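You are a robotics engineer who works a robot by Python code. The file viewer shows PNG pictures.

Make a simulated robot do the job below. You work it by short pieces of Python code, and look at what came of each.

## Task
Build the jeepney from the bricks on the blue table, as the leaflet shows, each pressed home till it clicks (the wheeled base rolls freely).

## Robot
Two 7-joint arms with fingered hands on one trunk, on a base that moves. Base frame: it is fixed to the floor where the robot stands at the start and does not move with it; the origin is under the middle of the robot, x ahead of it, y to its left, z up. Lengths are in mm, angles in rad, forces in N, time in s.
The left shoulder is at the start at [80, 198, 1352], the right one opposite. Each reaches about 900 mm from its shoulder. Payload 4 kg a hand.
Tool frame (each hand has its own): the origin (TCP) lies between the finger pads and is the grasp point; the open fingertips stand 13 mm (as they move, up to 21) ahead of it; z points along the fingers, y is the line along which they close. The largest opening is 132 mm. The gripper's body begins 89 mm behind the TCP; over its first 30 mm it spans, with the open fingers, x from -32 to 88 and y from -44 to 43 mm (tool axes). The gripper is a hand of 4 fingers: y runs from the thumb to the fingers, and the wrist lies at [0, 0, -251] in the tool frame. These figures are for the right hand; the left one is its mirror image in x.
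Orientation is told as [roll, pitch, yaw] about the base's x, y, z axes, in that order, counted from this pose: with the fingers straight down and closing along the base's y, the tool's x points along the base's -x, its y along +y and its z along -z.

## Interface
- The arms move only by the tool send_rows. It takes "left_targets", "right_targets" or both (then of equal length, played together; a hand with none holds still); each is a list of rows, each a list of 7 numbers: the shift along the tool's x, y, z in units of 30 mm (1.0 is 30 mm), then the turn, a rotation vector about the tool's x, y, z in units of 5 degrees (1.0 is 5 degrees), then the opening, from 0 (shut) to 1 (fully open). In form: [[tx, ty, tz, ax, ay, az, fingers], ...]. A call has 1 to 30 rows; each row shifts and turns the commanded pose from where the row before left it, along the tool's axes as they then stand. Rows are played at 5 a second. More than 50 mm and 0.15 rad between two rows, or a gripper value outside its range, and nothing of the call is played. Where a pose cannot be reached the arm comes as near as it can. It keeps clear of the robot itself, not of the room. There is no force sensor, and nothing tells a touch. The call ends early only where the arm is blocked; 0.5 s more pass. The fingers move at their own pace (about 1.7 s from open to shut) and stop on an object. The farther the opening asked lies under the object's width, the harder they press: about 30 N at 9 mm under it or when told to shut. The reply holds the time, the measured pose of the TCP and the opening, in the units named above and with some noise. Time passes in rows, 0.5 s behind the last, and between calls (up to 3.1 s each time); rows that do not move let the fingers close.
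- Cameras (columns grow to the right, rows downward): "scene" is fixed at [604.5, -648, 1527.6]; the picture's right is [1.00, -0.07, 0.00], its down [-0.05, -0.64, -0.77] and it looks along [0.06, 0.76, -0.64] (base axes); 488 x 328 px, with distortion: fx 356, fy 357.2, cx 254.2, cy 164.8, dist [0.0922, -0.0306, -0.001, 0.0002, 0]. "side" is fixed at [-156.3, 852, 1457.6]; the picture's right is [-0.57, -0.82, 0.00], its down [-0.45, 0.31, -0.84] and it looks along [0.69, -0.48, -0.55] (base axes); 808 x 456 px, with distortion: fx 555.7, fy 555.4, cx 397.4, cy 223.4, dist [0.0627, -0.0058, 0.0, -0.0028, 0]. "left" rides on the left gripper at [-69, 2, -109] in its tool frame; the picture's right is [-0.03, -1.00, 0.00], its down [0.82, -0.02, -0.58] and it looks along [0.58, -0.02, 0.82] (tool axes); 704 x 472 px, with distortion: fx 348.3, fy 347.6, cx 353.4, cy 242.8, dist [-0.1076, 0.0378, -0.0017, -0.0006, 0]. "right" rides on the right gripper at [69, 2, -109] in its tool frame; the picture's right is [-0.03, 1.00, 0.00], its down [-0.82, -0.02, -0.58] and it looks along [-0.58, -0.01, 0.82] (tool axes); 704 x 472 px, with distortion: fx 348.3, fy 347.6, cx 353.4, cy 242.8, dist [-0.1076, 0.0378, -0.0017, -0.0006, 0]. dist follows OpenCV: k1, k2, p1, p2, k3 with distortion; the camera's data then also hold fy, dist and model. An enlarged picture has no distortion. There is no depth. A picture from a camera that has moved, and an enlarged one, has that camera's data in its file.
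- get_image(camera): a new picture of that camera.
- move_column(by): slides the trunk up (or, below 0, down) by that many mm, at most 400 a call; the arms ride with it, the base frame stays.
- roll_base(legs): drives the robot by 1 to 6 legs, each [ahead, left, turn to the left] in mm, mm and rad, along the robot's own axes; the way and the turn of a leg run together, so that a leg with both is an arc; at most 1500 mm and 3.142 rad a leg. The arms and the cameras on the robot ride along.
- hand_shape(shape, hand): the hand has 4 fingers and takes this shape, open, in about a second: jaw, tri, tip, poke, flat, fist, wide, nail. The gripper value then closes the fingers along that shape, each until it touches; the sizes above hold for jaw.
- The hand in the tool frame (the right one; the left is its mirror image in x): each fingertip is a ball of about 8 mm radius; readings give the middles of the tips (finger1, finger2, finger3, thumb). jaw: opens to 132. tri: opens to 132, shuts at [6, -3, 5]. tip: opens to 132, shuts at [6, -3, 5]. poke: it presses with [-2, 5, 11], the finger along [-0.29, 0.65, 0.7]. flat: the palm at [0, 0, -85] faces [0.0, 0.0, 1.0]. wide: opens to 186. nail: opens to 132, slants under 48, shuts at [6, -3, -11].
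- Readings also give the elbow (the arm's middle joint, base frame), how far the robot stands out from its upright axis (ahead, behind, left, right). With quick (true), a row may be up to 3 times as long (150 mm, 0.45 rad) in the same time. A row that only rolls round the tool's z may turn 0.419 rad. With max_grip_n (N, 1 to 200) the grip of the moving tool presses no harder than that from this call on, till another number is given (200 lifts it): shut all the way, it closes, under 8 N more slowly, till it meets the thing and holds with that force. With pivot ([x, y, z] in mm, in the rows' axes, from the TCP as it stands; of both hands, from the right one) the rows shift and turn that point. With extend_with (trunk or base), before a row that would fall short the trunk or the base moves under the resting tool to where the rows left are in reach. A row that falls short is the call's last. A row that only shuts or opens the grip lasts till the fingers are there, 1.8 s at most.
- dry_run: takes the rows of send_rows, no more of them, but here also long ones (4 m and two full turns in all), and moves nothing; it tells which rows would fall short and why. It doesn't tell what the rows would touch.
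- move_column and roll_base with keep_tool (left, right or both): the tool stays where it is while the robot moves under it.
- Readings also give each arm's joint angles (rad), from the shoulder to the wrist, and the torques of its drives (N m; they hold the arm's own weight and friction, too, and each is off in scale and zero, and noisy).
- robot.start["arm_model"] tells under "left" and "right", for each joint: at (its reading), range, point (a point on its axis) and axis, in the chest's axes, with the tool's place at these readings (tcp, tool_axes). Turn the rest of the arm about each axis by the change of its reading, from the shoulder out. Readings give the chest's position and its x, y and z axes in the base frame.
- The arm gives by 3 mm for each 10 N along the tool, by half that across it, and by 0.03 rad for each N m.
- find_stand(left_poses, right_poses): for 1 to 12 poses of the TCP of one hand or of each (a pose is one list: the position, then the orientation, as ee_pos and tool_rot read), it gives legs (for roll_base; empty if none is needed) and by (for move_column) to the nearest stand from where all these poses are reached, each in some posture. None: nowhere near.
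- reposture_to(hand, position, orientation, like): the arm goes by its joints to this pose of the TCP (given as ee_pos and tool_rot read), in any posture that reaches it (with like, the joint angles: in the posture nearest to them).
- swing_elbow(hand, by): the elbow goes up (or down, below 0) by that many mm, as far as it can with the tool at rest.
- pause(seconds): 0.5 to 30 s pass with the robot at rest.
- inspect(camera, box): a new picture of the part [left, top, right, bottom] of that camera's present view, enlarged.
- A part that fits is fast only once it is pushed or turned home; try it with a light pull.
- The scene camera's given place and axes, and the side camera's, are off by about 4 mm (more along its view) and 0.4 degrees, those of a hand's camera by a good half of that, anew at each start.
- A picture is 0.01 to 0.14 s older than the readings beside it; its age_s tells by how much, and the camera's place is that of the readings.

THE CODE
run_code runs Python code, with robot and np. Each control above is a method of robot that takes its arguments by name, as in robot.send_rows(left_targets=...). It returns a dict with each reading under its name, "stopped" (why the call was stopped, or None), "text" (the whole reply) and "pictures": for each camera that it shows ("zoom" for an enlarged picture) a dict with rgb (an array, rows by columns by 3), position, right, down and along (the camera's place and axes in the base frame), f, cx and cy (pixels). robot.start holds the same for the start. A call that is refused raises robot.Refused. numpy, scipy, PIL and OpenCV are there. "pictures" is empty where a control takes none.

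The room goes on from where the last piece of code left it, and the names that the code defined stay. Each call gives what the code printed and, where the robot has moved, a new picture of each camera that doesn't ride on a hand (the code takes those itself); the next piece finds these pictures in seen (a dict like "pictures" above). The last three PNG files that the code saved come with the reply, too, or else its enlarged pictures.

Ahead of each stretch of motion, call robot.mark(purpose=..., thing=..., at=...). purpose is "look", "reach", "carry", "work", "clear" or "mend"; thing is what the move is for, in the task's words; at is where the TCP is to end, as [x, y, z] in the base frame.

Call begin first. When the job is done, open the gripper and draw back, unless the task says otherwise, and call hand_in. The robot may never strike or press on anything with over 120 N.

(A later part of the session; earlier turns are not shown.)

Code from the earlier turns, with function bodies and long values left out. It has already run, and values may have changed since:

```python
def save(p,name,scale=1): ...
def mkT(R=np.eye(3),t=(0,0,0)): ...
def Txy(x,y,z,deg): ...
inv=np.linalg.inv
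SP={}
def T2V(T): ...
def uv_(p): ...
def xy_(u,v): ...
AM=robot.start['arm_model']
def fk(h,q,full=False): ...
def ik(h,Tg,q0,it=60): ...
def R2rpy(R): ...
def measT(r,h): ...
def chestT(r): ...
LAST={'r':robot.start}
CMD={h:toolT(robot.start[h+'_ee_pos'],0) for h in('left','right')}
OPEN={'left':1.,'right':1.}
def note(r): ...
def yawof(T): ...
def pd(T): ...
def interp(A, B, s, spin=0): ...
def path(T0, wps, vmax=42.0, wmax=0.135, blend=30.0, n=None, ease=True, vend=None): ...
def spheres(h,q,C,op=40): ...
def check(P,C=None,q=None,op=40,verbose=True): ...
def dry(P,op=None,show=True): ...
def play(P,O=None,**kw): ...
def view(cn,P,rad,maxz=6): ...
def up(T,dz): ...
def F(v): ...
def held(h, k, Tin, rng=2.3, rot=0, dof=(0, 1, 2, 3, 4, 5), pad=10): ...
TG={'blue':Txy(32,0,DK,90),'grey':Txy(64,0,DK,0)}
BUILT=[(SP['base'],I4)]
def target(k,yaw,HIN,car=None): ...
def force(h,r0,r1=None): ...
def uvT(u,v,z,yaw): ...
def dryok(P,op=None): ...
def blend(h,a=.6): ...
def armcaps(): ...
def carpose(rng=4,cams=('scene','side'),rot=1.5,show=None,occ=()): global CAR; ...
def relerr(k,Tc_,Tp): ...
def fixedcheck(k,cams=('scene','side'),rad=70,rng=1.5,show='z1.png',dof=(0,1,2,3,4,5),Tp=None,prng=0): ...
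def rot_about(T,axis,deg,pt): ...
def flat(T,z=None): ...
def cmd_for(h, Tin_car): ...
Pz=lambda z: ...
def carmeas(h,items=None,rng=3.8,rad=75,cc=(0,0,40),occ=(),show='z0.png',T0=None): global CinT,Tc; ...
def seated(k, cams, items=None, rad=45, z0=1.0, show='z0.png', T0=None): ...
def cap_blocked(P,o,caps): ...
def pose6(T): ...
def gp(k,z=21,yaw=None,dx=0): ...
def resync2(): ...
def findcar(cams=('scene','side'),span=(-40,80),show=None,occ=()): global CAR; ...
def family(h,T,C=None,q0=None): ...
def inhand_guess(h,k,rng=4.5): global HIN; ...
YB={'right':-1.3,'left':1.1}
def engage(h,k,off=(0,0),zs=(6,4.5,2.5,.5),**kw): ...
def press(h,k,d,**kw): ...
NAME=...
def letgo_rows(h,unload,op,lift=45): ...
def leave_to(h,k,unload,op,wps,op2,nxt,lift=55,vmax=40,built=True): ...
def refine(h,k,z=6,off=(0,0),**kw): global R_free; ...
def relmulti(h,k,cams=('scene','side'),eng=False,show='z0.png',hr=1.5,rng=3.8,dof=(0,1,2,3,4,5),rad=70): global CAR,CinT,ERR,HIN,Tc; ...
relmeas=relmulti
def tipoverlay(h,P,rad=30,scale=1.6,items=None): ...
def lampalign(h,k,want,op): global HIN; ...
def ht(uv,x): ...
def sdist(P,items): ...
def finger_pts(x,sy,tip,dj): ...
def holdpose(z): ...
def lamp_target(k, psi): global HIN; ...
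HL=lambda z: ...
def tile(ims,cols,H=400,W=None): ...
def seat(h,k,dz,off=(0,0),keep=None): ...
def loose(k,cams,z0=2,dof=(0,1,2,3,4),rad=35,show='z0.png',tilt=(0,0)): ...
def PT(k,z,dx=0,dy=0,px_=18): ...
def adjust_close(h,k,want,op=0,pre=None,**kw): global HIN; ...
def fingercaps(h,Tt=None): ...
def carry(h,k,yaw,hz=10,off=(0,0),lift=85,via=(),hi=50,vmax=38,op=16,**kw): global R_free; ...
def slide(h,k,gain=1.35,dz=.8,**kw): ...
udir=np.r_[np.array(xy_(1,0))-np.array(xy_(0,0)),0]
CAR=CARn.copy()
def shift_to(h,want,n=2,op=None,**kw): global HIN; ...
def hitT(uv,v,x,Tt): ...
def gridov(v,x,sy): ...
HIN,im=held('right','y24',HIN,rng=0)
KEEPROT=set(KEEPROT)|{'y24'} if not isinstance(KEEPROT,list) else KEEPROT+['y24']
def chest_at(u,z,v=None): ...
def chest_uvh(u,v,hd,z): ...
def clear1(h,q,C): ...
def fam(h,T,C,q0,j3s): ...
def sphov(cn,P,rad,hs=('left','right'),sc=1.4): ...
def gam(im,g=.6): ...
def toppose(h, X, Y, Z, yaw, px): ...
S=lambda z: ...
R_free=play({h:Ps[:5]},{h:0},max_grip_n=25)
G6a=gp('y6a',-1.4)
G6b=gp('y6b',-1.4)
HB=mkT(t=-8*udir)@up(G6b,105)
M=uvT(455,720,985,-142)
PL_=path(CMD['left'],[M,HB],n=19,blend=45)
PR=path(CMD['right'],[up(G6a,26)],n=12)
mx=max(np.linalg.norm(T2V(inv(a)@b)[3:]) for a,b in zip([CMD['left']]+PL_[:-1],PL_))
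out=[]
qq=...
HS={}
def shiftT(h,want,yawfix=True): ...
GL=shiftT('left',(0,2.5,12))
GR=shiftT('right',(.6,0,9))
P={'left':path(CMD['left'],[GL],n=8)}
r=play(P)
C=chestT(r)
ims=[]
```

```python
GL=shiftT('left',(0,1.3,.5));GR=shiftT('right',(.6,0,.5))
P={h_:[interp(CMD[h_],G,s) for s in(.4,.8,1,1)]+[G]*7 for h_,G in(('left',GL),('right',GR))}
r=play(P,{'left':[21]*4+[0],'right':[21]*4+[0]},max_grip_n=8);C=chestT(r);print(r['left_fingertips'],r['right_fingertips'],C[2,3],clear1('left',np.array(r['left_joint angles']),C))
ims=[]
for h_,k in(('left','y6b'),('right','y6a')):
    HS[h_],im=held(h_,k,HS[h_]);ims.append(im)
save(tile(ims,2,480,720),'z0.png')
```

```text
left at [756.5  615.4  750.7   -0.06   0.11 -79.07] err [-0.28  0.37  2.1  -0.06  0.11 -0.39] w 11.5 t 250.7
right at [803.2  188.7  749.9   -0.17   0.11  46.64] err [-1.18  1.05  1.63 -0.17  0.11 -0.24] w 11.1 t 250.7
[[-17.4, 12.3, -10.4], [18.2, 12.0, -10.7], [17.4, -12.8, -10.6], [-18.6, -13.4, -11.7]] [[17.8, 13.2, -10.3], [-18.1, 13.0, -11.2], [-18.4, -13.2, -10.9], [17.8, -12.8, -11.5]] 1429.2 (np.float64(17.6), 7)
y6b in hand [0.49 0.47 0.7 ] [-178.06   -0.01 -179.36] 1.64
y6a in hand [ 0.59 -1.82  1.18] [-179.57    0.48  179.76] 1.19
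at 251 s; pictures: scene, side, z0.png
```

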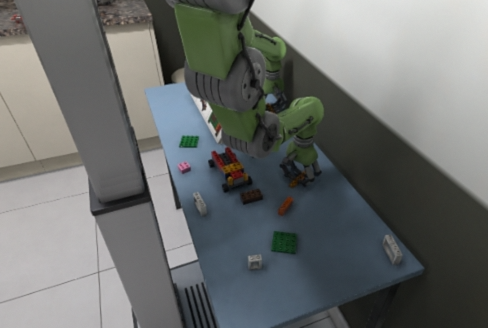

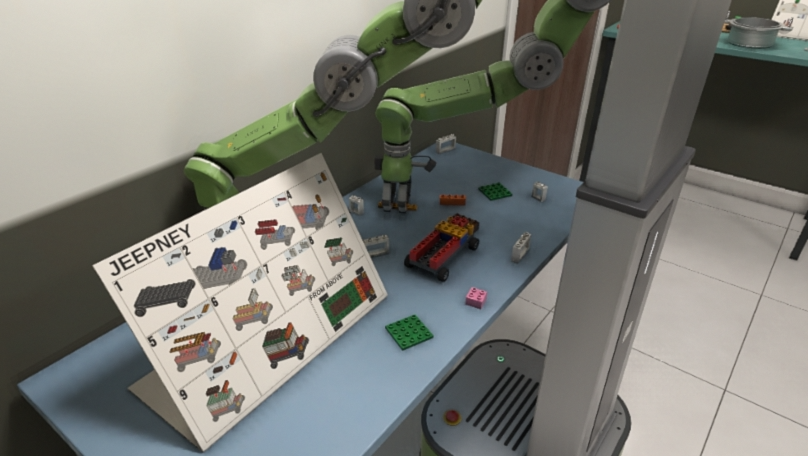

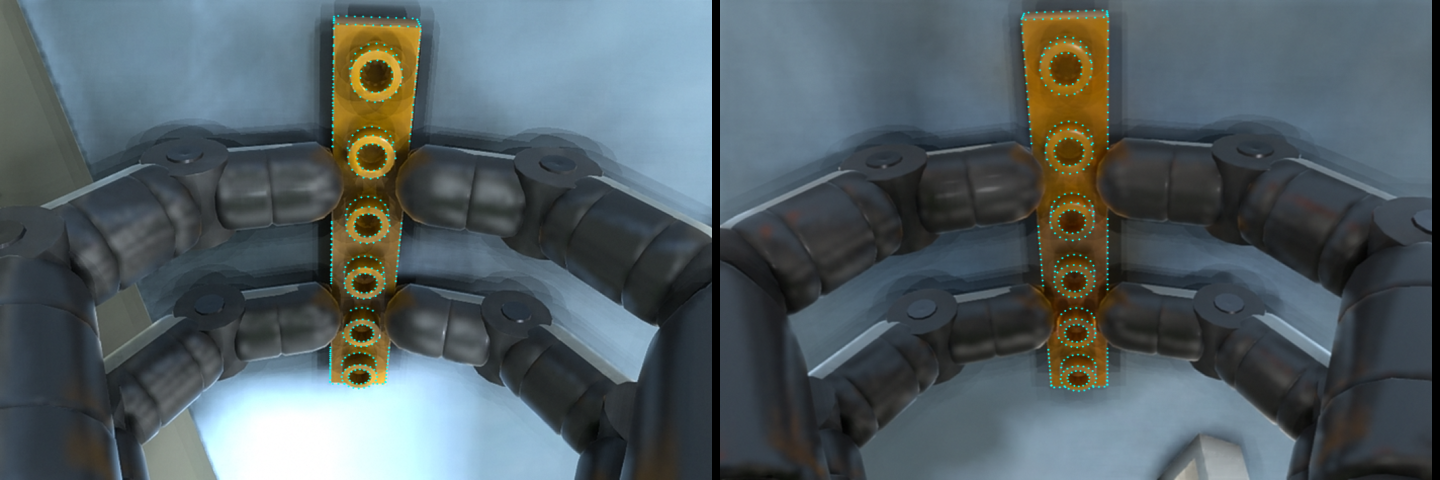

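```python
robot.mark(purpose='carry',thing='yellow 1x6 plates',at=F((CAR@TG['y6b'])[:3,3]))
zs=(1,3,6.5,12)
r=play({'left':[mkT(t=-udir*max(0,z-3)*.4)@up(CMD['left'],z) for z in zs],'right':[up(CMD['right'],z) for z in zs]});print(r['left_fingertips'],r['right_fingertips'])
ims=[]
for h_,k in(('left','y6b'),('right','y6a')):
    HS[h_],im=held(h_,k,HS[h_]);ims.append(im)
save(tile(ims,2,480,720),'z0.png')
```

```text
left at [752.7  612.8  762.4   -0.06   0.11 -79.07] err [-0.65 -1.14  1.8  -0.06  0.11 -0.39] w 11.5 t 252.0
right at [803.   187.5  760.2   -0.17   0.06  46.64] err [-1.38 -0.15 -0.07 -0.17  0.06 -0.24] w 11.0 t 252.0
[[-17.4, 12.3, -10.4], [18.2, 12.0, -10.7], [17.9, -13.3, -11.5], [-19.4, -14.3, -11.1]] [[17.8, 13.2, -10.3], [-18.1, 13.0, -11.2], [-18.4, -13.2, -10.9], [17.6, -12.6, -11.3]]
y6b in hand [0.44 0.34 0.69] [-177.89   -0.39 -179.53] 1.65
y6a in hand [ 0.77 -1.93  1.02] [-179.47    0.3   179.89] 1.22
at 252 s; pictures: scene, side, z0.png
```

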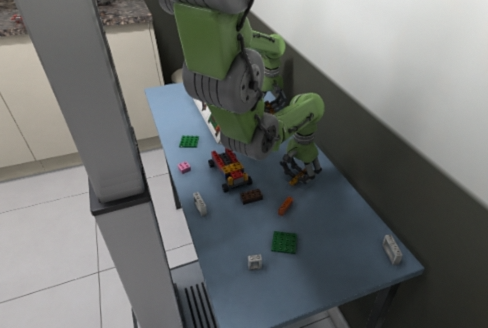

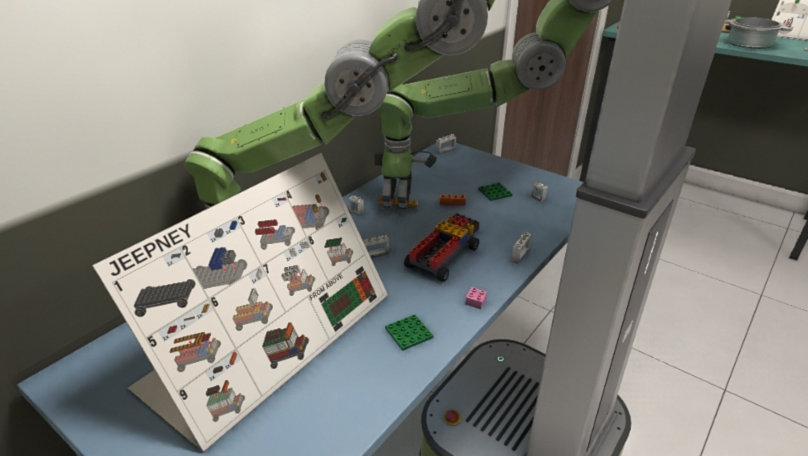

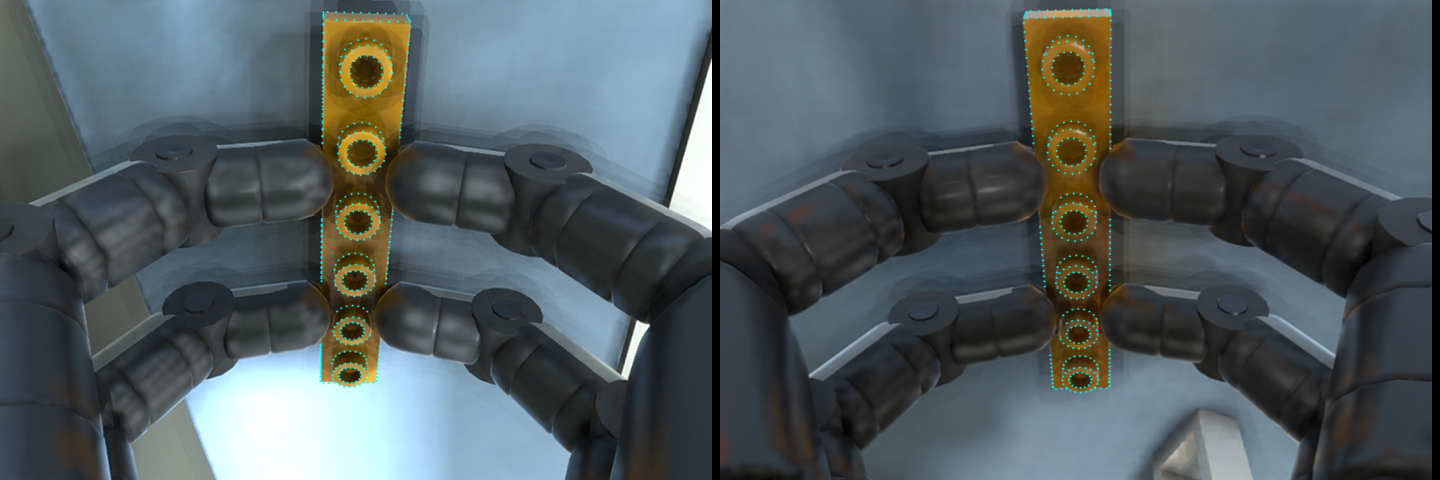

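```python
carpose(rng=2)
C=chestT(LAST['r']);u_,v_=uv_(C[:2,3]);du=-180-u_
GLt=target('y6b',-70,HS['left']);GRt=target('y6a',110,HS['right']);print(pd(GLt),uv_(GLt[:2,3]),pd(GRt),uv_(GRt[:2,3]))
EL=mkT(t=-du*udir)@up(GLt,58);ER=uvT(150-du,325,850,105)
A=CMD['left'];PL_=path(A,[mkT(t=-8*udir)@up(A,115),uvT(452,690,930,-77),uvT(430,560,900,-72),EL],vmax=38,blend=45)
PR=path(CMD['right'],[up(CMD['right'],60),ER],n=13)
P={'left':PL_,'right':PR+[PR[-1]]*(len(PL_)-13)};q=check(P,op=21)
qq=np.array(LAST['r']['left_joint angles']);out=[]
for i,T in enumerate(P['left']):
    qq,e=ik('left',inv(C)@T,qq,100);S_=spheres('left',qq,C,40);out.append((clear1('left',qq,C)[0],round(max(uv_(p[:2])[0]+p[3] for p in S_))))
print(np.array(out).T,len(PL_));print(dry(P))
```

```text
car [579.78 225.32 -69.17] moved [ 0.04 -0.05 -0.03] 1.39
[590.7  263.25 800.76  -2.12  -0.38 -68.69] [200.04 504.84] [543.88 246.73 801.07  -0.53   0.3  110.72] [150.41 503.34]
{'leaf': 24.63, 'wall': 27.63, 'arms': 52.62, 'ik': 0.03, 'j7': 1.18} {'left': array([-0.07, -0.7 ,  1.25,  0.92,  0.58, -1.82,  0.71]), 'right': array([-0.65, -0.29,  0.42,  1.55,  2.45,  2.06, -0.  ])}
[[ 24.6  42.5  64.1  66.8  63.8  63.7  61.8  56.   55.5  64.5  74.7  85.6  95.2 100. ]
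 [512.  510.  508.  506.  505.  504.  501.  496.  490.  483.  469.  450.  437.  431. ]] 14
DRY: every row is in reach
True
at 252 s; pictures: scene, side, 1555_zoom.png, 1557_zoom.png
```

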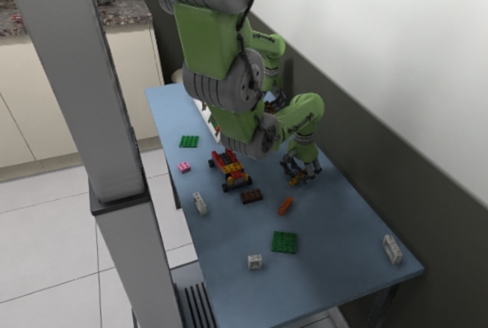

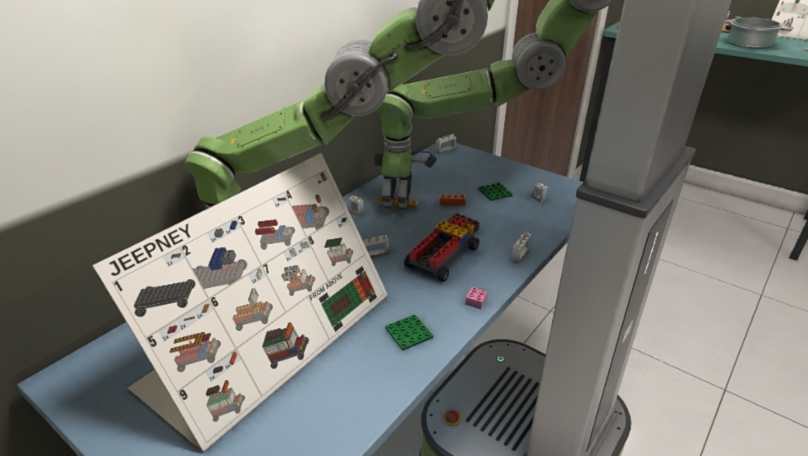

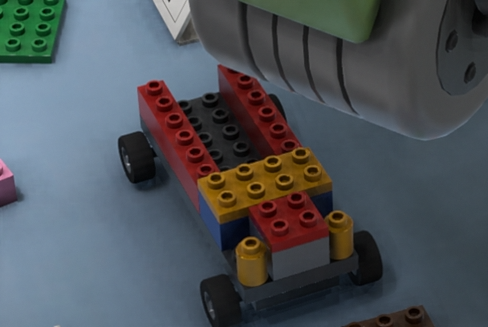

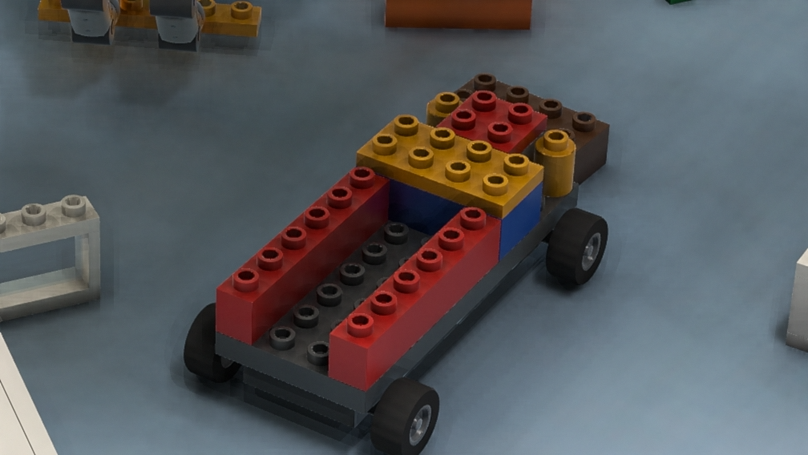

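```python
du=-200-u_
EL=mkT(t=-du*udir)@up(GLt,58);ER=uvT(150-du,315,850,105)
PL_=path(A,[mkT(t=-8*udir)@up(A,115),uvT(452,690,930,-77),uvT(435,565,900,-72),EL],n=16,blend=45)
PR=path(CMD['right'],[up(CMD['right'],60),ER],n=13)
P={'left':PL_,'right':PR+[PR[-1]]*3};q=check(P,op=21)
if dry(P):
    r=play(P)
    r=note(robot.roll_base(legs=[[du,0,0]]));print(r['stopped'],uv_(chestT(r)[:2,3]),r['left_joint angles'],r['clock']);resync2()
    ims=[]
    for h_,k in(('left','y6b'),('right','y6a')):
        HS[h_],im=held(h_,k,HS[h_]);ims.append(im)
    save(tile(ims,2,480,720),'z0.png');print(pd(CMD['left'])-pd(GLt))
```

```text
{'leaf': 23.41, 'wall': 27.43, 'arms': 61.45, 'ik': 0.02, 'j7': 1.18} {'left': array([-0.07, -0.61,  1.22,  0.86,  0.59, -1.83,  0.71]), 'right': array([-0.58, -0.26,  0.42,  1.51,  2.45,  2.06, -0.06])}
DRY: every row is in reach
left at [770.5  320.5  859.1   -1.95  -0.46 -68.87] err [-1.39 -0.56  0.34  0.17 -0.08 -0.18] w 11.0 t 256.3
right at [781.9  126.2  850.3   -0.23   0.06 104.91] err [-0.03  1.18  0.3  -0.23  0.06 -0.09] w 11.1 t 256.3
None [-205.15  333.77] [-0.068, -0.628, 1.251, 0.845, 0.581, -1.813, 0.7] 258.4
y6b in hand [0.62 0.3  1.21] [-178.54   -0.72 -179.34] 1.64
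y6a in hand [ 0.69 -1.92  1.54] [179.41   0.19 179.78] 1.44
[-3.99 -0.96 58.9   0.23 -0.12 -0.02]
at 258 s; pictures: scene, side, z0.png
```

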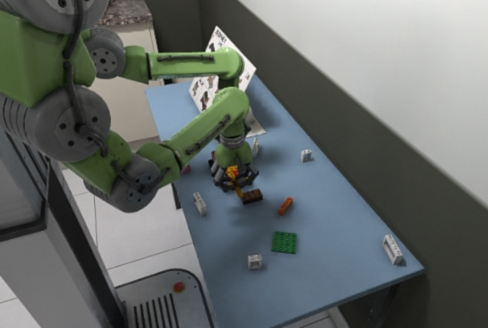

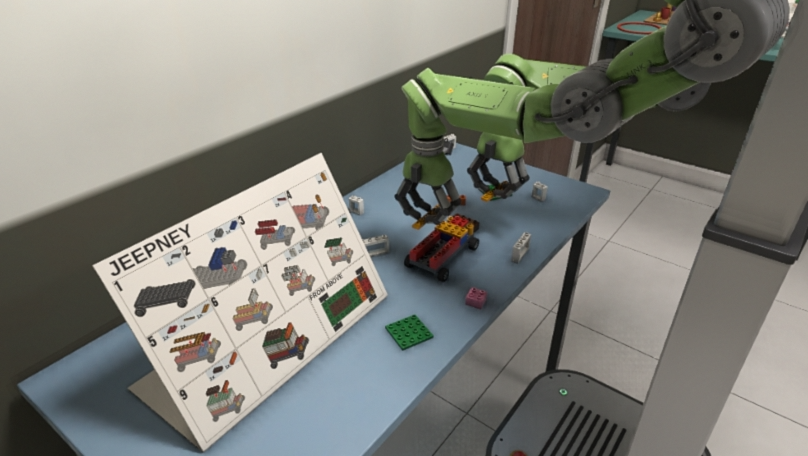

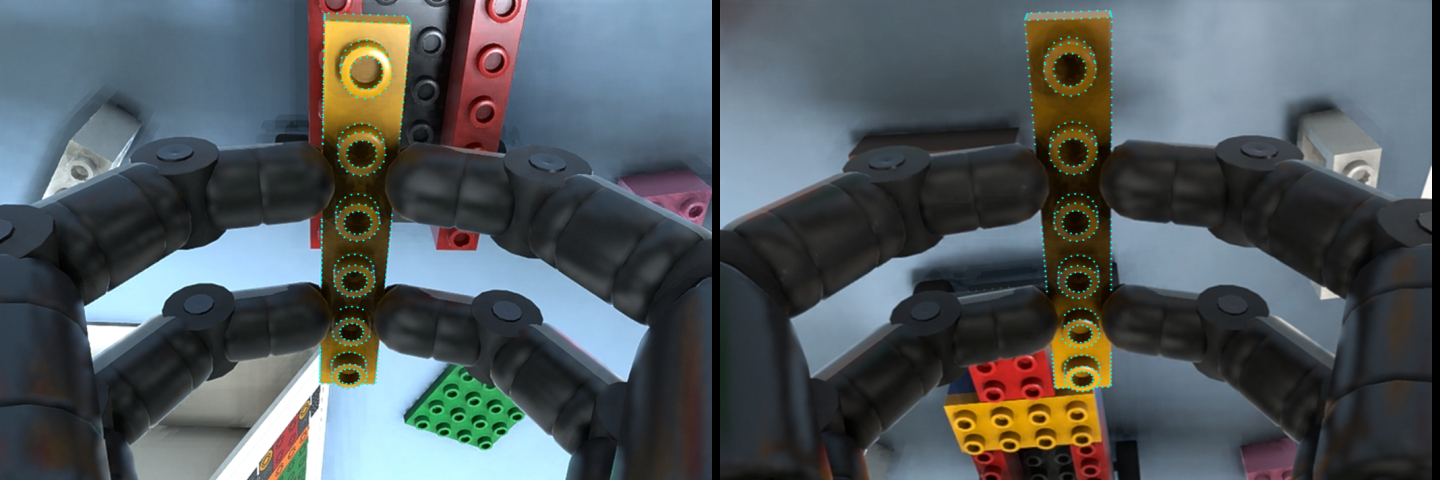

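```python
def lower(h,k,yaw,hz,off=(0,0),n=4,via=(),**kw):
    global R_free
    G=target(k,yaw,HIN);robot.mark(purpose='carry',thing=NAME[k],at=F(G[:3,3]))
    G=mkT(t=off[0]*CAR[:3,0]+off[1]*CAR[:3,1])@G
    P={h:path(CMD[h],list(via)+[up(G,hz)],n=n)};check(P,op=16)
    R_free=play(P);relmeas(h,k,hr=2.3,**kw)
HIN=HS['left'].copy();LK3=dict(cams=('scene','side'),rad=60)
lower('left','y6b',-70,11.5,off=(-.8,0),**LK3)
```

```text
{'leaf': 109.21, 'wall': 281.79, 'arms': 60.24, 'ik': 0.0, 'j7': 0.68} {'left': array([-0.06, -0.51,  1.1 ,  0.77,  0.52, -1.66,  0.63])}
left at [590.9  264.9  812.5   -1.78  -0.69 -68.81] err [ 0.38  1.05 -0.29 -0.31  0.02 -0.32] w 11.4 t 259.6
hand only [-0.91  0.63 11.47 -0.53 -0.07 -0.27] 
all cams  [-0.92  0.61 11.46 -0.7  -0.07 -0.29] 1.6 car scores 1.64 - 1.22 HIN [0.58 0.29 1.14] car [579.8  225.2  -69.23]
at 260 s; pictures: scene, side, z0.png
```

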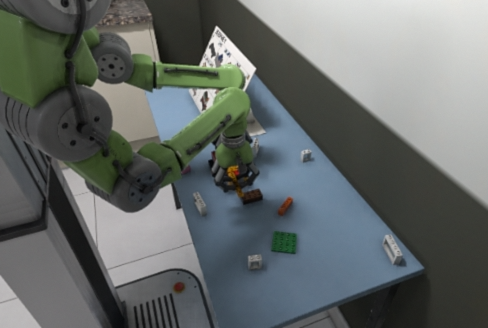

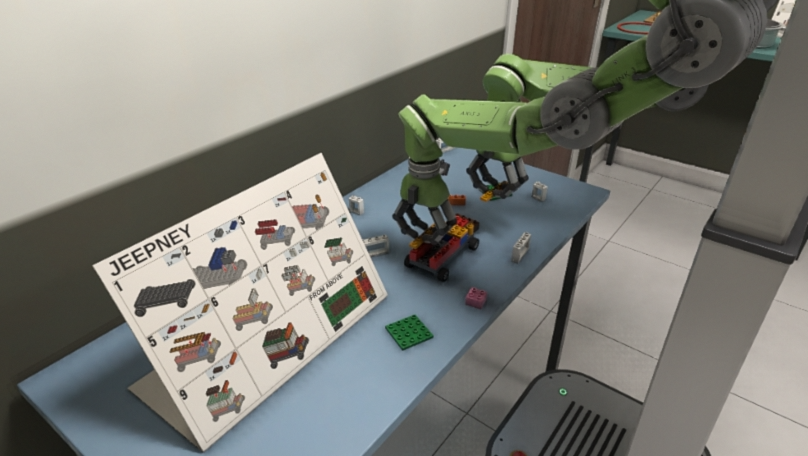

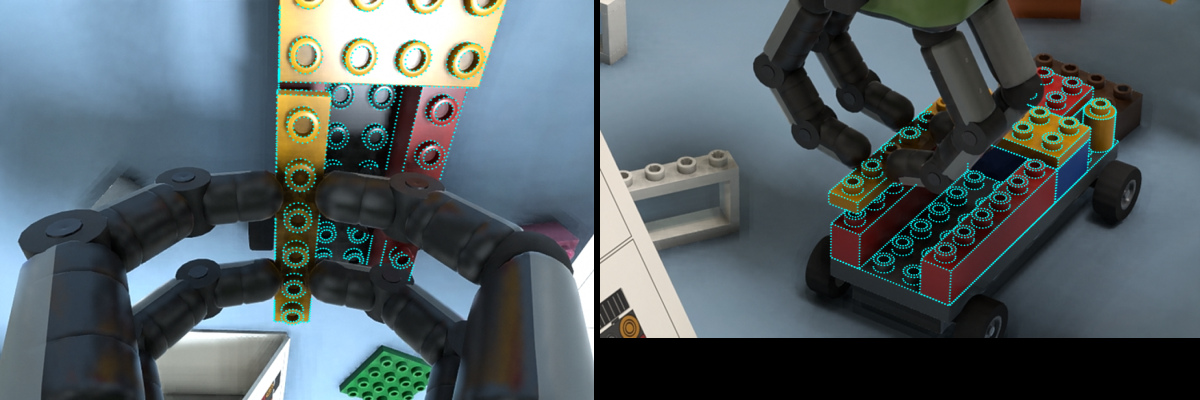

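```python
refine('left','y6b',5.8,off=(-.65,0),**LK3)
```

```text
left at [590.4  265.6  805.6   -0.74  -0.74 -68.24] err [ 0.33  2.21 -1.52  0.02 -0.1  -0.02] w 11.4 t 260.9
hand only [-0.67  0.77  4.55  0.86 -0.04  0.24] 
all cams  [-0.65  0.7   4.56  0.37 -0.09  0.24] 1.56 car scores 1.59 - 1.16 HIN [0.59 0.31 1.16] car [579.82 225.3  -69.2 ]
at 261 s; pictures: scene, side, z0.png
```

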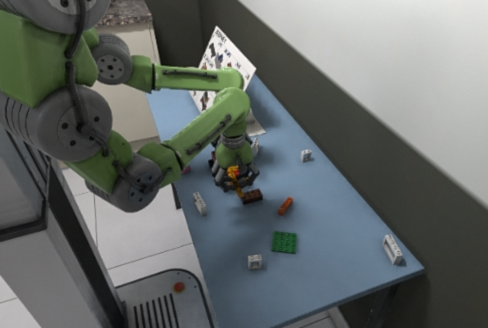

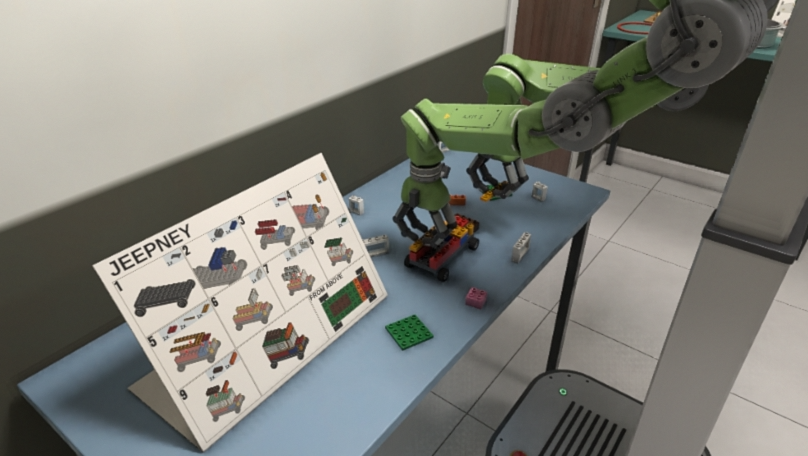

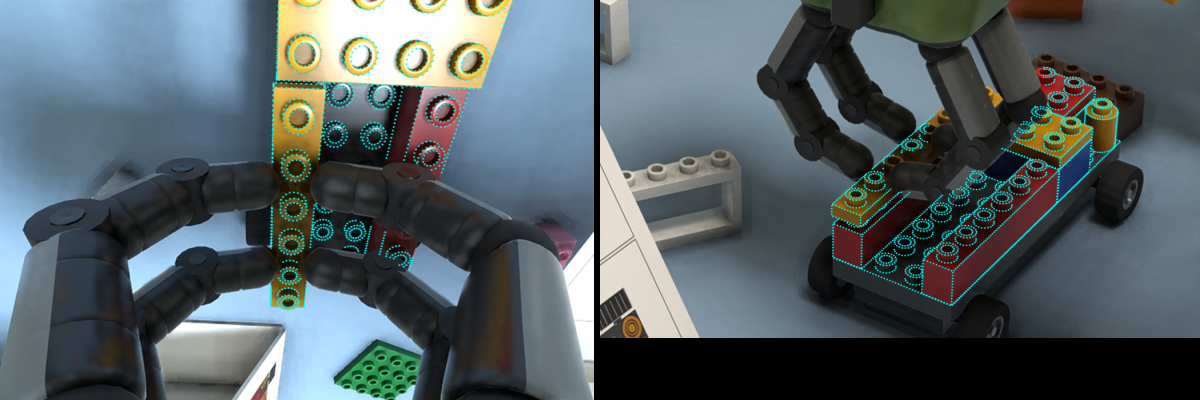

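```python
KEEPROT=set(KEEPROT)|{'y6b'}
r=engage('left','y6b',off=(-.2,0),zs=(5.2,5,3.4,1.6),**LK3)
```

```text
left at [590.5  264.9  806.1   -0.8   -0.69 -68.24] err [ 0.93  2.18  1.94 -0.04 -0.04 -0.02] w 11.6 t 262.0
hand only [-0.19  0.04  3.36  0.15  0.09  0.1 ] 
all cams  [-0.17 -0.05  3.38 -0.43  0.06  0.11] 1.54 car scores 1.53 - 1.17 HIN [0.57 0.24 1.12] car [579.83 224.68 -69.05]
F [ 1.76 -1.37 -5.85]
at 262 s; pictures: scene, side, z0.png
```

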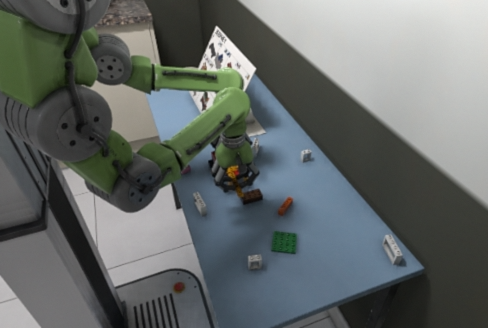

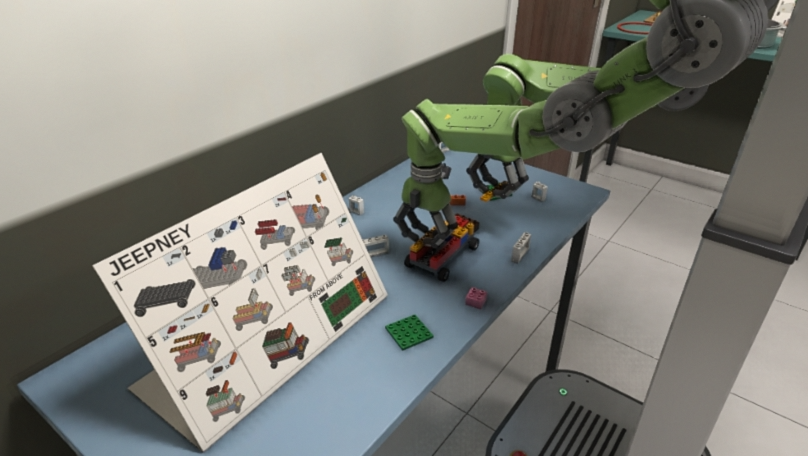

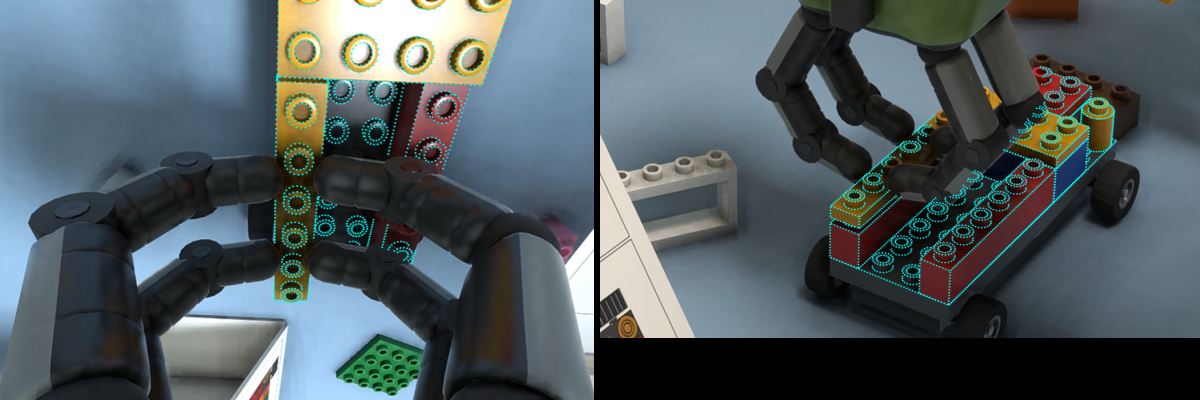

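```python
r=press('left','y6b',11.5,**LK3)
```

```text
left at [592.8  263.3  800.8   -0.4   -0.8  -68.12] err [ 3.23  0.58  8.14  0.36 -0.16  0.09] w 14.7 t 263.5
hand only [-0.24  0.13 -0.27  0.43  0.07  0.11] 
all cams  [-0.13  0.08 -0.1   0.02 -0.01  0.07] 1.5 car scores 1.57 - 1.19 HIN [ 0.58 -0.37 -0.86] car [579.95 224.39 -69.08]
F [  3.27   0.27 -17.07] [[-17.9, 12.8, -12.3], [18.5, 12.1, -13.9], [18.3, -14.3, -12.9], [-18.9, -15.3, -11.6]]
at 264 s; pictures: scene, side, z0.png
```

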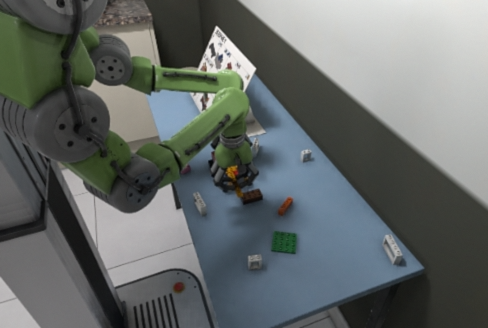

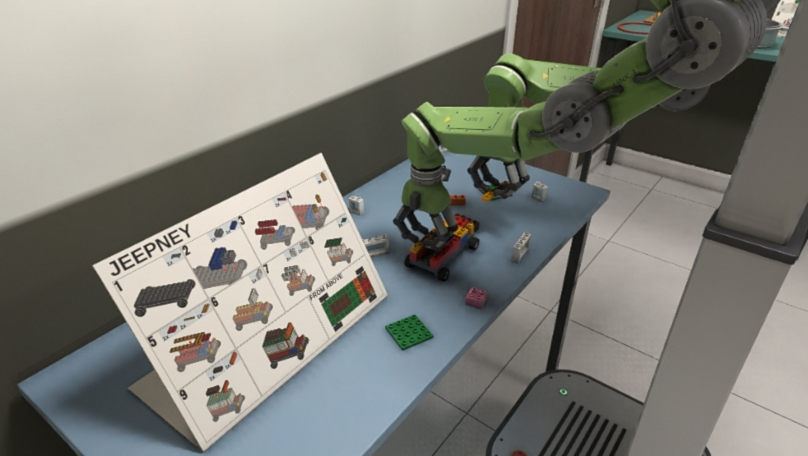

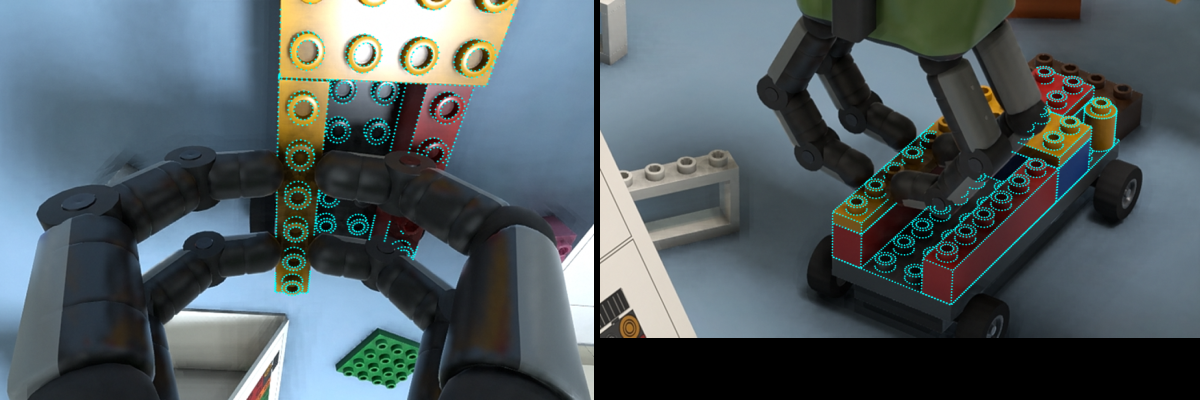

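```python
def letgo(h,k,unload,op=21,extra=0,rise=(3,10,26),wait=4,cams=None,rad=55):
    A0=CMD[h];o0=OPEN[h]*132;A=up(A0,unload);Ts=[]
    if extra:
        robot.mark(purpose='work',thing=NAME[k],at=F(A0[:3,3]));play({h:[up(A0,-extra)]});print('F',force(h,R_free))
    B=CMD[h];Ts=[interp(B,A,s) for s in(.35,.65,.88,1)]+[A]*wait+[up(A,z) for z in rise];ops=[o0]*4+[op]*(wait+len(rise))
    robot.mark(purpose='clear',thing=NAME[k],at=F(Ts[-1][:3,3]))
    r=play({h:Ts},{h:ops});print(r[h+'_fingertips'])
    if not any(b[1] is TG[k] for b in BUILT): BUILT.append((SP[k],TG[k]))
    findcar(span=(-12,12));return loose(k,cams or ('scene','side',h),z0=.3,rad=rad)
rel=letgo('left','y6b',9.3,extra=2)
```

```text
left at [593.1  264.5  799.5   -0.29  -0.63 -68.35] err [ 3.53  1.78  8.84  0.48  0.01 -0.14] w 14.5 t 264.1
F [  5.52   1.65 -23.56]
left at [590.2  264.7  826.7   -0.69  -0.69 -68.18] err [ 0.63  1.98 -1.26  0.08 -0.04  0.04] w 20.9 t 267.5
[[-18.8, 17.6, -10.7], [18.4, 17.8, -11.1], [18.3, -19.4, -10.5], [-18.5, -18.4, -11.5]]
[[  1.16  -1.     0.  ]
 [  1.     0.     0.  ]
 [  0.69 -16.     0.  ]]
car [579.57 225.25 -69.06] moved [ 0.06 -0.05  0.03] 1.25
scene 0.68; side 1.26; left 1.53; y6b [-0.09 -0.   -0.08 -0.11  0.01  0.  ] 1.47
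at 268 s; pictures: scene, side, z0.png
```

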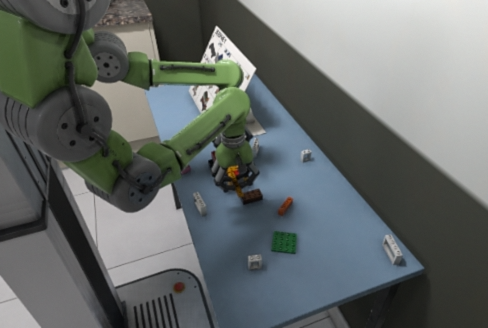

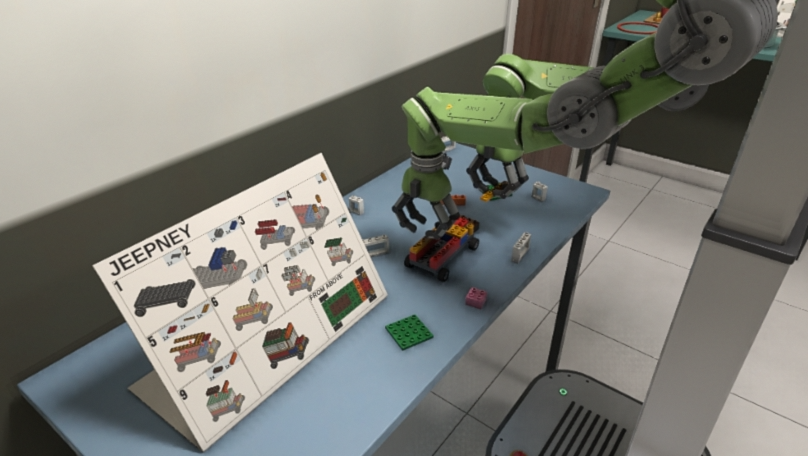

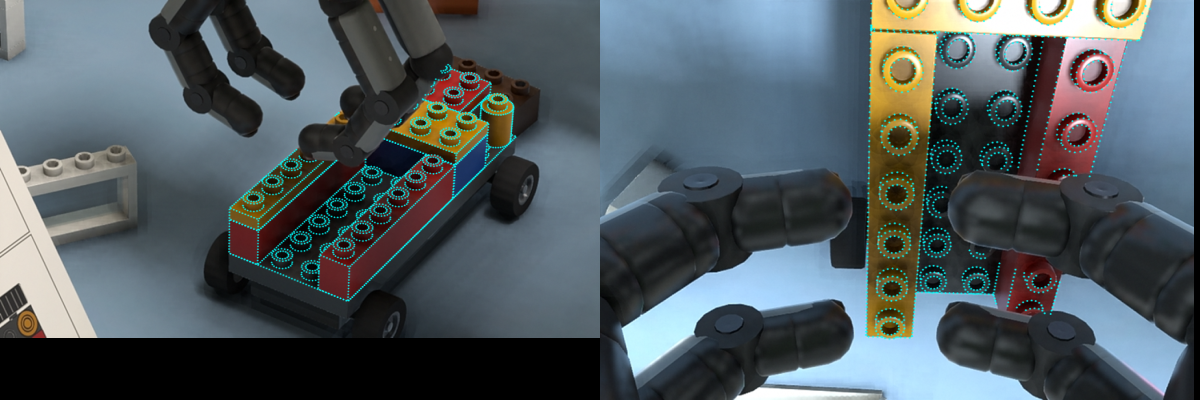

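```python
HIN,im=held('right','y6a',HS['right']);HS['right']=HIN.copy()
PK=uvT(165,690,900,-95)
G=mkT(t=-.8*CAR[:3,0])@target('y6a',110,HIN)
PL_=path(CMD['left'],[up(CMD['left'],35),PK],n=9,blend=35)
PR=[CMD['right']]*2+path(CMD['right'],[up(G,48),up(G,11.5)],n=10)
P={'left':PL_+[PL_[-1]]*3,'right':PR};q=check(P,op=21)
for h_ in q: _,pp,_=fk(h_,q[h_],True);print(h_,'j3',pp[2],'j4',pp[3])
_,pp,_=fk('left',[0.38,-0.51,0.68,1.72,1.45,-2.63,-2.26],True);print('known ok',pp[2],pp[3])
Cc=chest_at(-170,1351,390);qq,_=ik('left',inv(Cc)@uvT(140,770,880,-235),np.array([0.38,-0.51,0.68,1.72,1.45,-2.63,-2.26]),100);_,pp,_=fk('left',qq,True);print('old park',qq,pp[2],pp[3])
print(dry(P))
```

```text
y6a in hand [ 0.66 -2.05  1.64] [179.38   0.44 179.7 ] 1.42
{'leaf': 50.05, 'wall': 286.12, 'arms': 52.54, 'ik': 0.01, 'j7': 0.68} {'left': array([ 0.51, -0.66,  1.26,  1.  ,  0.64, -1.95, -0.26]), 'right': array([-0.93,  0.32,  0.17,  0.96,  2.6 ,  1.76,  0.33])}
left j3 [ -10.82  147.43 -132.83] j4 [  98.35  207.76 -250.99]
right j3 [ 110.05 -156.04 -159.44] j4 [ 176.05  -67.49 -290.99]
known ok [   2.71  166.6  -146.31] [  62.2   190.34 -305.73]
old park [ 0.67 -0.36  0.51  1.85  1.15 -2.7  -2.36] [  32.99  160.51 -157.09] [  81.64  199.16 -317.27]
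DRY: every row is in reach
True
at 268 s; pictures: scene, side, 1649_zoom.png
```

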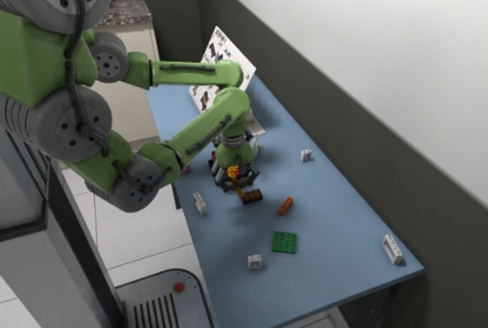

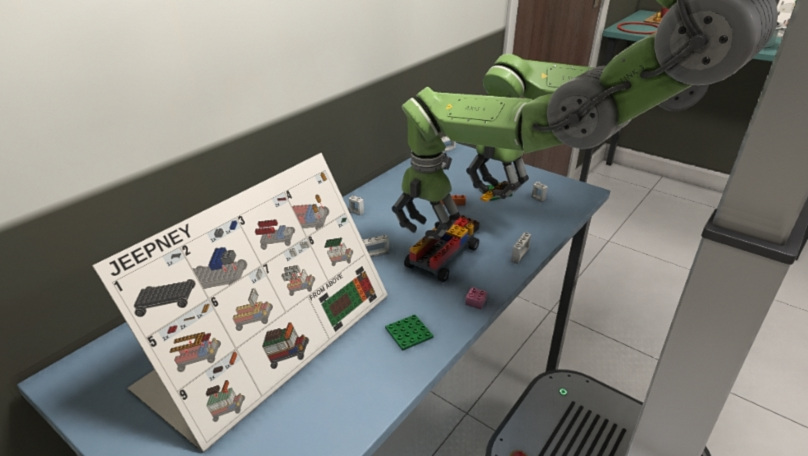

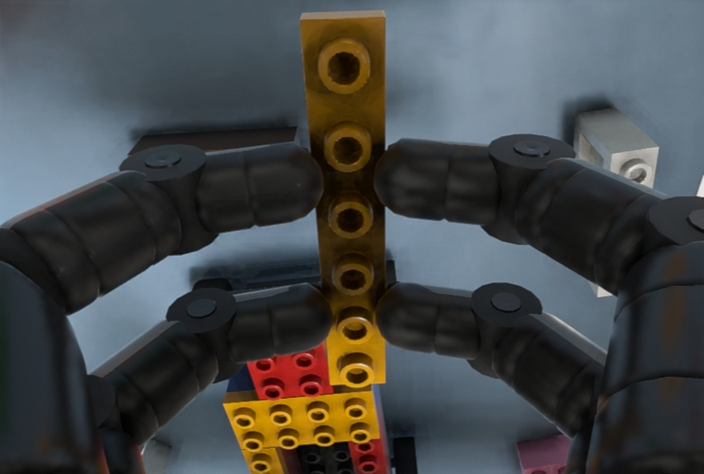

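```python
r=note(robot.swing_elbow(hand='left',by=-45));print(r['stopped'],r['left_joint angles'])
q=check(P,op=21);_,pp,_=fk('left',q['left'],True);print('j3',pp[2],'j4',pp[3])
dcol=lambda p: np.hypot(p[0]+70,abs(p[1])-75)
print(dcol(pp[2]),dcol(pp[3]))
if dcol(pp[2])>117:
    robot.mark(purpose='carry',thing=NAME['y6a'],at=F(G[:3,3]))
    R_free=play(P);relmeas('right','y6a',hr=2.3,**LK3)
```

```text
None [-0.065, -0.55, 1.087, 0.894, 0.546, -1.733, 0.667]
{'leaf': 50.05, 'wall': 286.12, 'arms': 52.54, 'ik': 0.01, 'j7': 0.7} {'left': array([ 0.5 , -0.62,  1.18,  1.08,  0.67, -2.01, -0.23]), 'right': array([-0.93,  0.3 ,  0.2 ,  0.95,  2.6 ,  1.77,  0.33])}
j3 [  -7.1   149.66 -136.05] j4 [  97.43  207.22 -259.65]
97.62481254939077 213.34459540801598
at 268 s; pictures: scene, side
```

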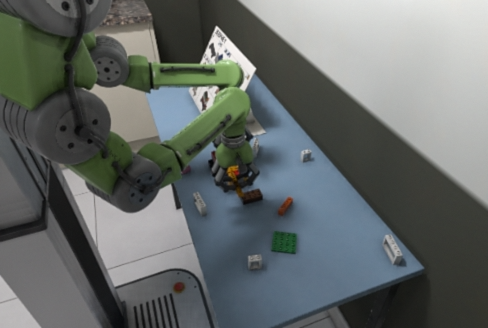

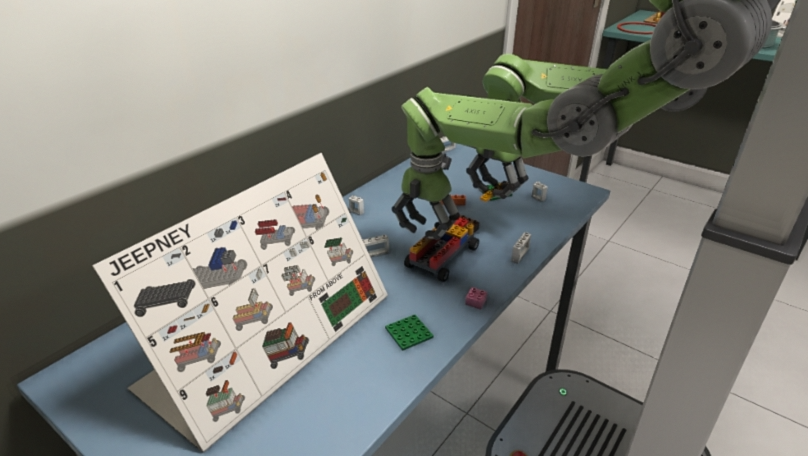

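```python
C=chestT(LAST['r']);q0=np.array(LAST['r']['left_joint angles']);rg=list(AM['left']['range'][2])
A1=up(CMD['left'],30);q1,_=ik('left',inv(C)@A1,q0,100)
AM['left']['range'][2]=[.4,.45];qt=q['left'].copy();qt[2]=.42;qt,e=ik('left',inv(C)@PK,qt,200);AM['left']['range'][2]=rg
print(qt,e)
for s in np.linspace(0,1,9):
    qq=q0+(qt-q0)*s;T,pp,_=fk('left',qq,True);T=C@T;print(np.round(uv_(T[:2,3])),pd(T)[2:].round(1),clear1('left',qq,C)[0],round(dcol(pp[2])))
print(R2rpy(PK[:3,:3]),LAST['r']['left_tool_rot'],R2rpy(CMD['left'][:3,:3]))
```

```text
[ 0.5  -0.24  0.42  1.67  0.86 -2.33 -0.03] 5.742064430589573e-08
[200. 507.] [827.5  -0.7  -0.7 -68.3] 108.4 142
[203. 529.] [834.5  -0.9  -1.1 -71.2] 88.5 139
[205. 551.] [842.2  -0.9  -1.4 -74.3] 68.4 137
[204. 574.] [850.5  -0.7  -1.7 -77.4] 48.8 137
[201. 597.] [859.3  -0.5  -1.7 -80.8] 31.5 138
[195. 621.] [868.7  -0.3  -1.6 -84.2] 22.2 140
[187. 644.] [878.7  -0.   -1.3 -87.7] 30.5 143
[177. 667.] [889.1   0.1  -0.7 -91.3] 44.1 148
[165. 690.] [900.  -0.  -0. -95.] 59.9 153
[ 0.    0.   -1.66] [-0.014, -0.011, -1.191] [-0.01 -0.01 -1.19]
at 268 s; pictures: none, as the robot has not moved
```

```python
PK=uvT(138,700,900,-95);A1=mkT(t=-udir*22)@up(CMD['left'],48)
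AM['left']['range'][2]=[.42,.47];qt,e=ik('left',inv(C)@PK,qt,200);AM['left']['range'][2]=rg
q1,_=ik('left',inv(C)@A1,q0,100);out=[]
for s in np.linspace(0,1,9):
    qq=q1+(qt-q1)*s;T,pp,_=fk('left',qq,True);out.append(((C@T)[2,3].round(),clear1('left',qq,C)[0],round(dcol(pp[2]))))
print(np.array(out).T,qt)
robot.mark(purpose='clear',thing=NAME['y6b'],at=F(PK[:3,3]))
play({'left':path(CMD['left'],[A1],n=3)})
r=note(robot.reposture_to(hand='left',position=F(PK[:3,3]),orientation=[float(x) for x in R2rpy(PK[:3,:3])],like=[float(x) for x in qt]));print(r['stopped'],r['left_joint angles'],pd(measT(r,'left')),r['clock'])
CMD['left']=measT(r,'left');blend('left',1.)
robot.mark(purpose='carry',thing=NAME['y6a'],at=F(G[:3,3]))
P={'right':path(CMD['right'],[up(G,48),up(G,11.5)],n=9)};check(P,op=16)
R_free=play(P);relmeas('right','y6a',hr=2.3,**LK3)
```

```text
[[876.  876.  877.  879.  882.  885.  889.  894.  900. ]
 [123.9 102.5  81.7  63.6  51.5  50.   58.4  69.6  83.2]
 [136.  129.  124.  121.  121.  124.  128.  134.  142. ]] [ 0.57 -0.31  0.44  1.71  0.86 -2.33 -0.1 ]
left at [570.6  258.7  875.1   -0.69  -0.74 -68.24] err [ 1.99  2.67 -0.86  0.08 -0.1  -0.02] w 20.9 t 269.6
None [0.581, -0.639, 1.072, 1.262, 0.714, -2.091, -0.264] [470.8  429.7  899.8    0.17  -0.23 -95.05] 271.3
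{'leaf': 124.82, 'wall': 335.42, 'arms': 68.16, 'ik': 0.01, 'j7': 0.33} {'right': array([-0.93,  0.27,  0.27,  0.91,  2.6 ,  1.76,  0.33])}
right at [545.4  248.1  812.2    0.57   0.8  110.47] err [ 2.1   0.89 -1.02 -0.04  0.36 -0.18] w 10.7 t 273.5
hand only [-0.18  0.84 10.24  0.4  -0.53 -0.26] 
all cams  [-0.1   0.79 10.37  0.21 -0.7  -0.26] 1.43 car scores 1.09 1.22 0.96 HIN [ 0.89 -2.26  1.39] car [579.74 225.36 -68.98]
at 273 s; pictures: scene, side, z0.png
```

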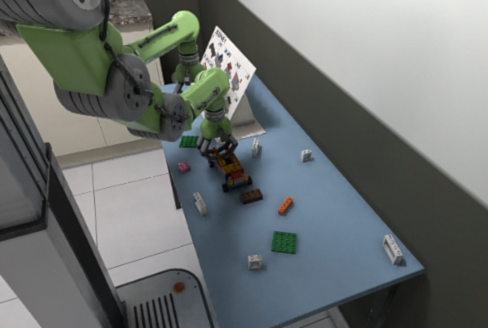

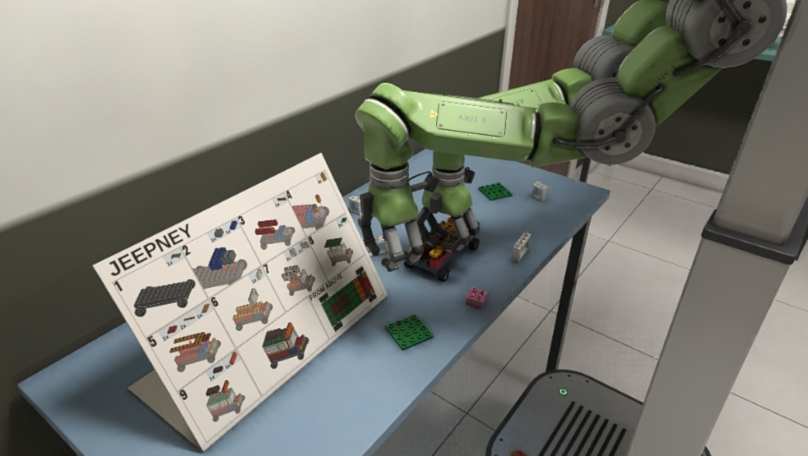

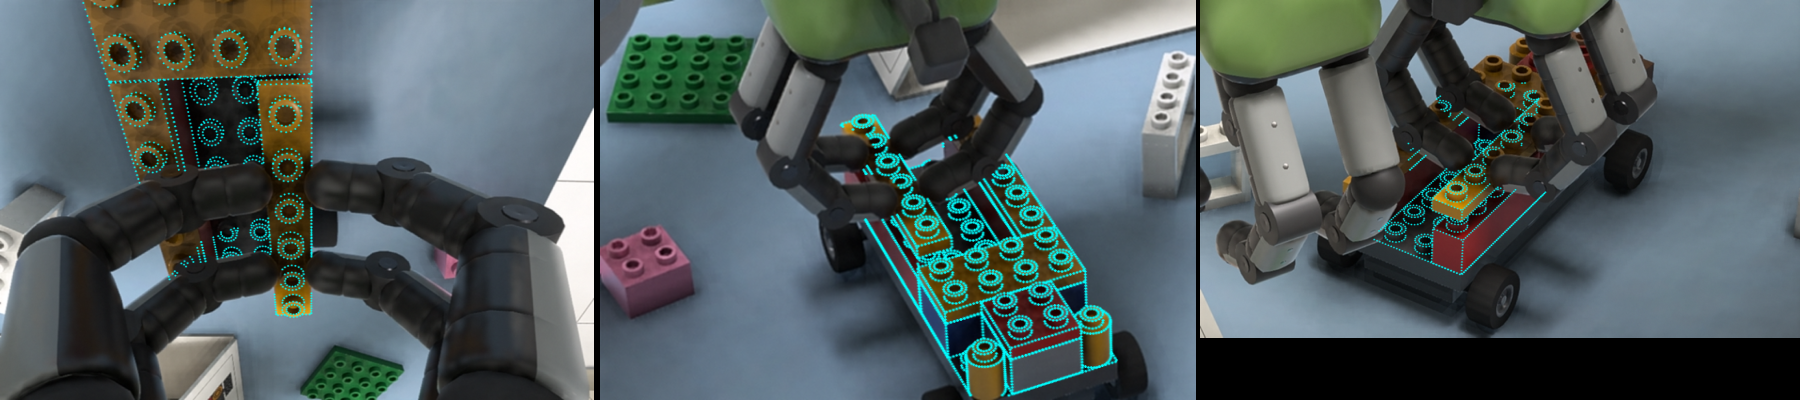

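```python
refine('right','y6a',6.0,off=(-.65,0),**LK3)
```

```text
right at [544.5  249.4  808.2    0.92   0.   110.52] err [ 2.13  1.96 -0.67  0.09  0.26 -0.39] w 10.7 t 274.2
hand only [-0.94  0.57  5.76  0.03  0.32 -0.27] 
all cams  [-0.77  0.56  5.99 -0.03  0.12 -0.28] 1.41 car scores 1.12 1.21 1.02 HIN [ 0.91 -2.26  1.4 ] car [579.52 225.47 -69.02]
at 274 s; pictures: scene, side, z0.png
```

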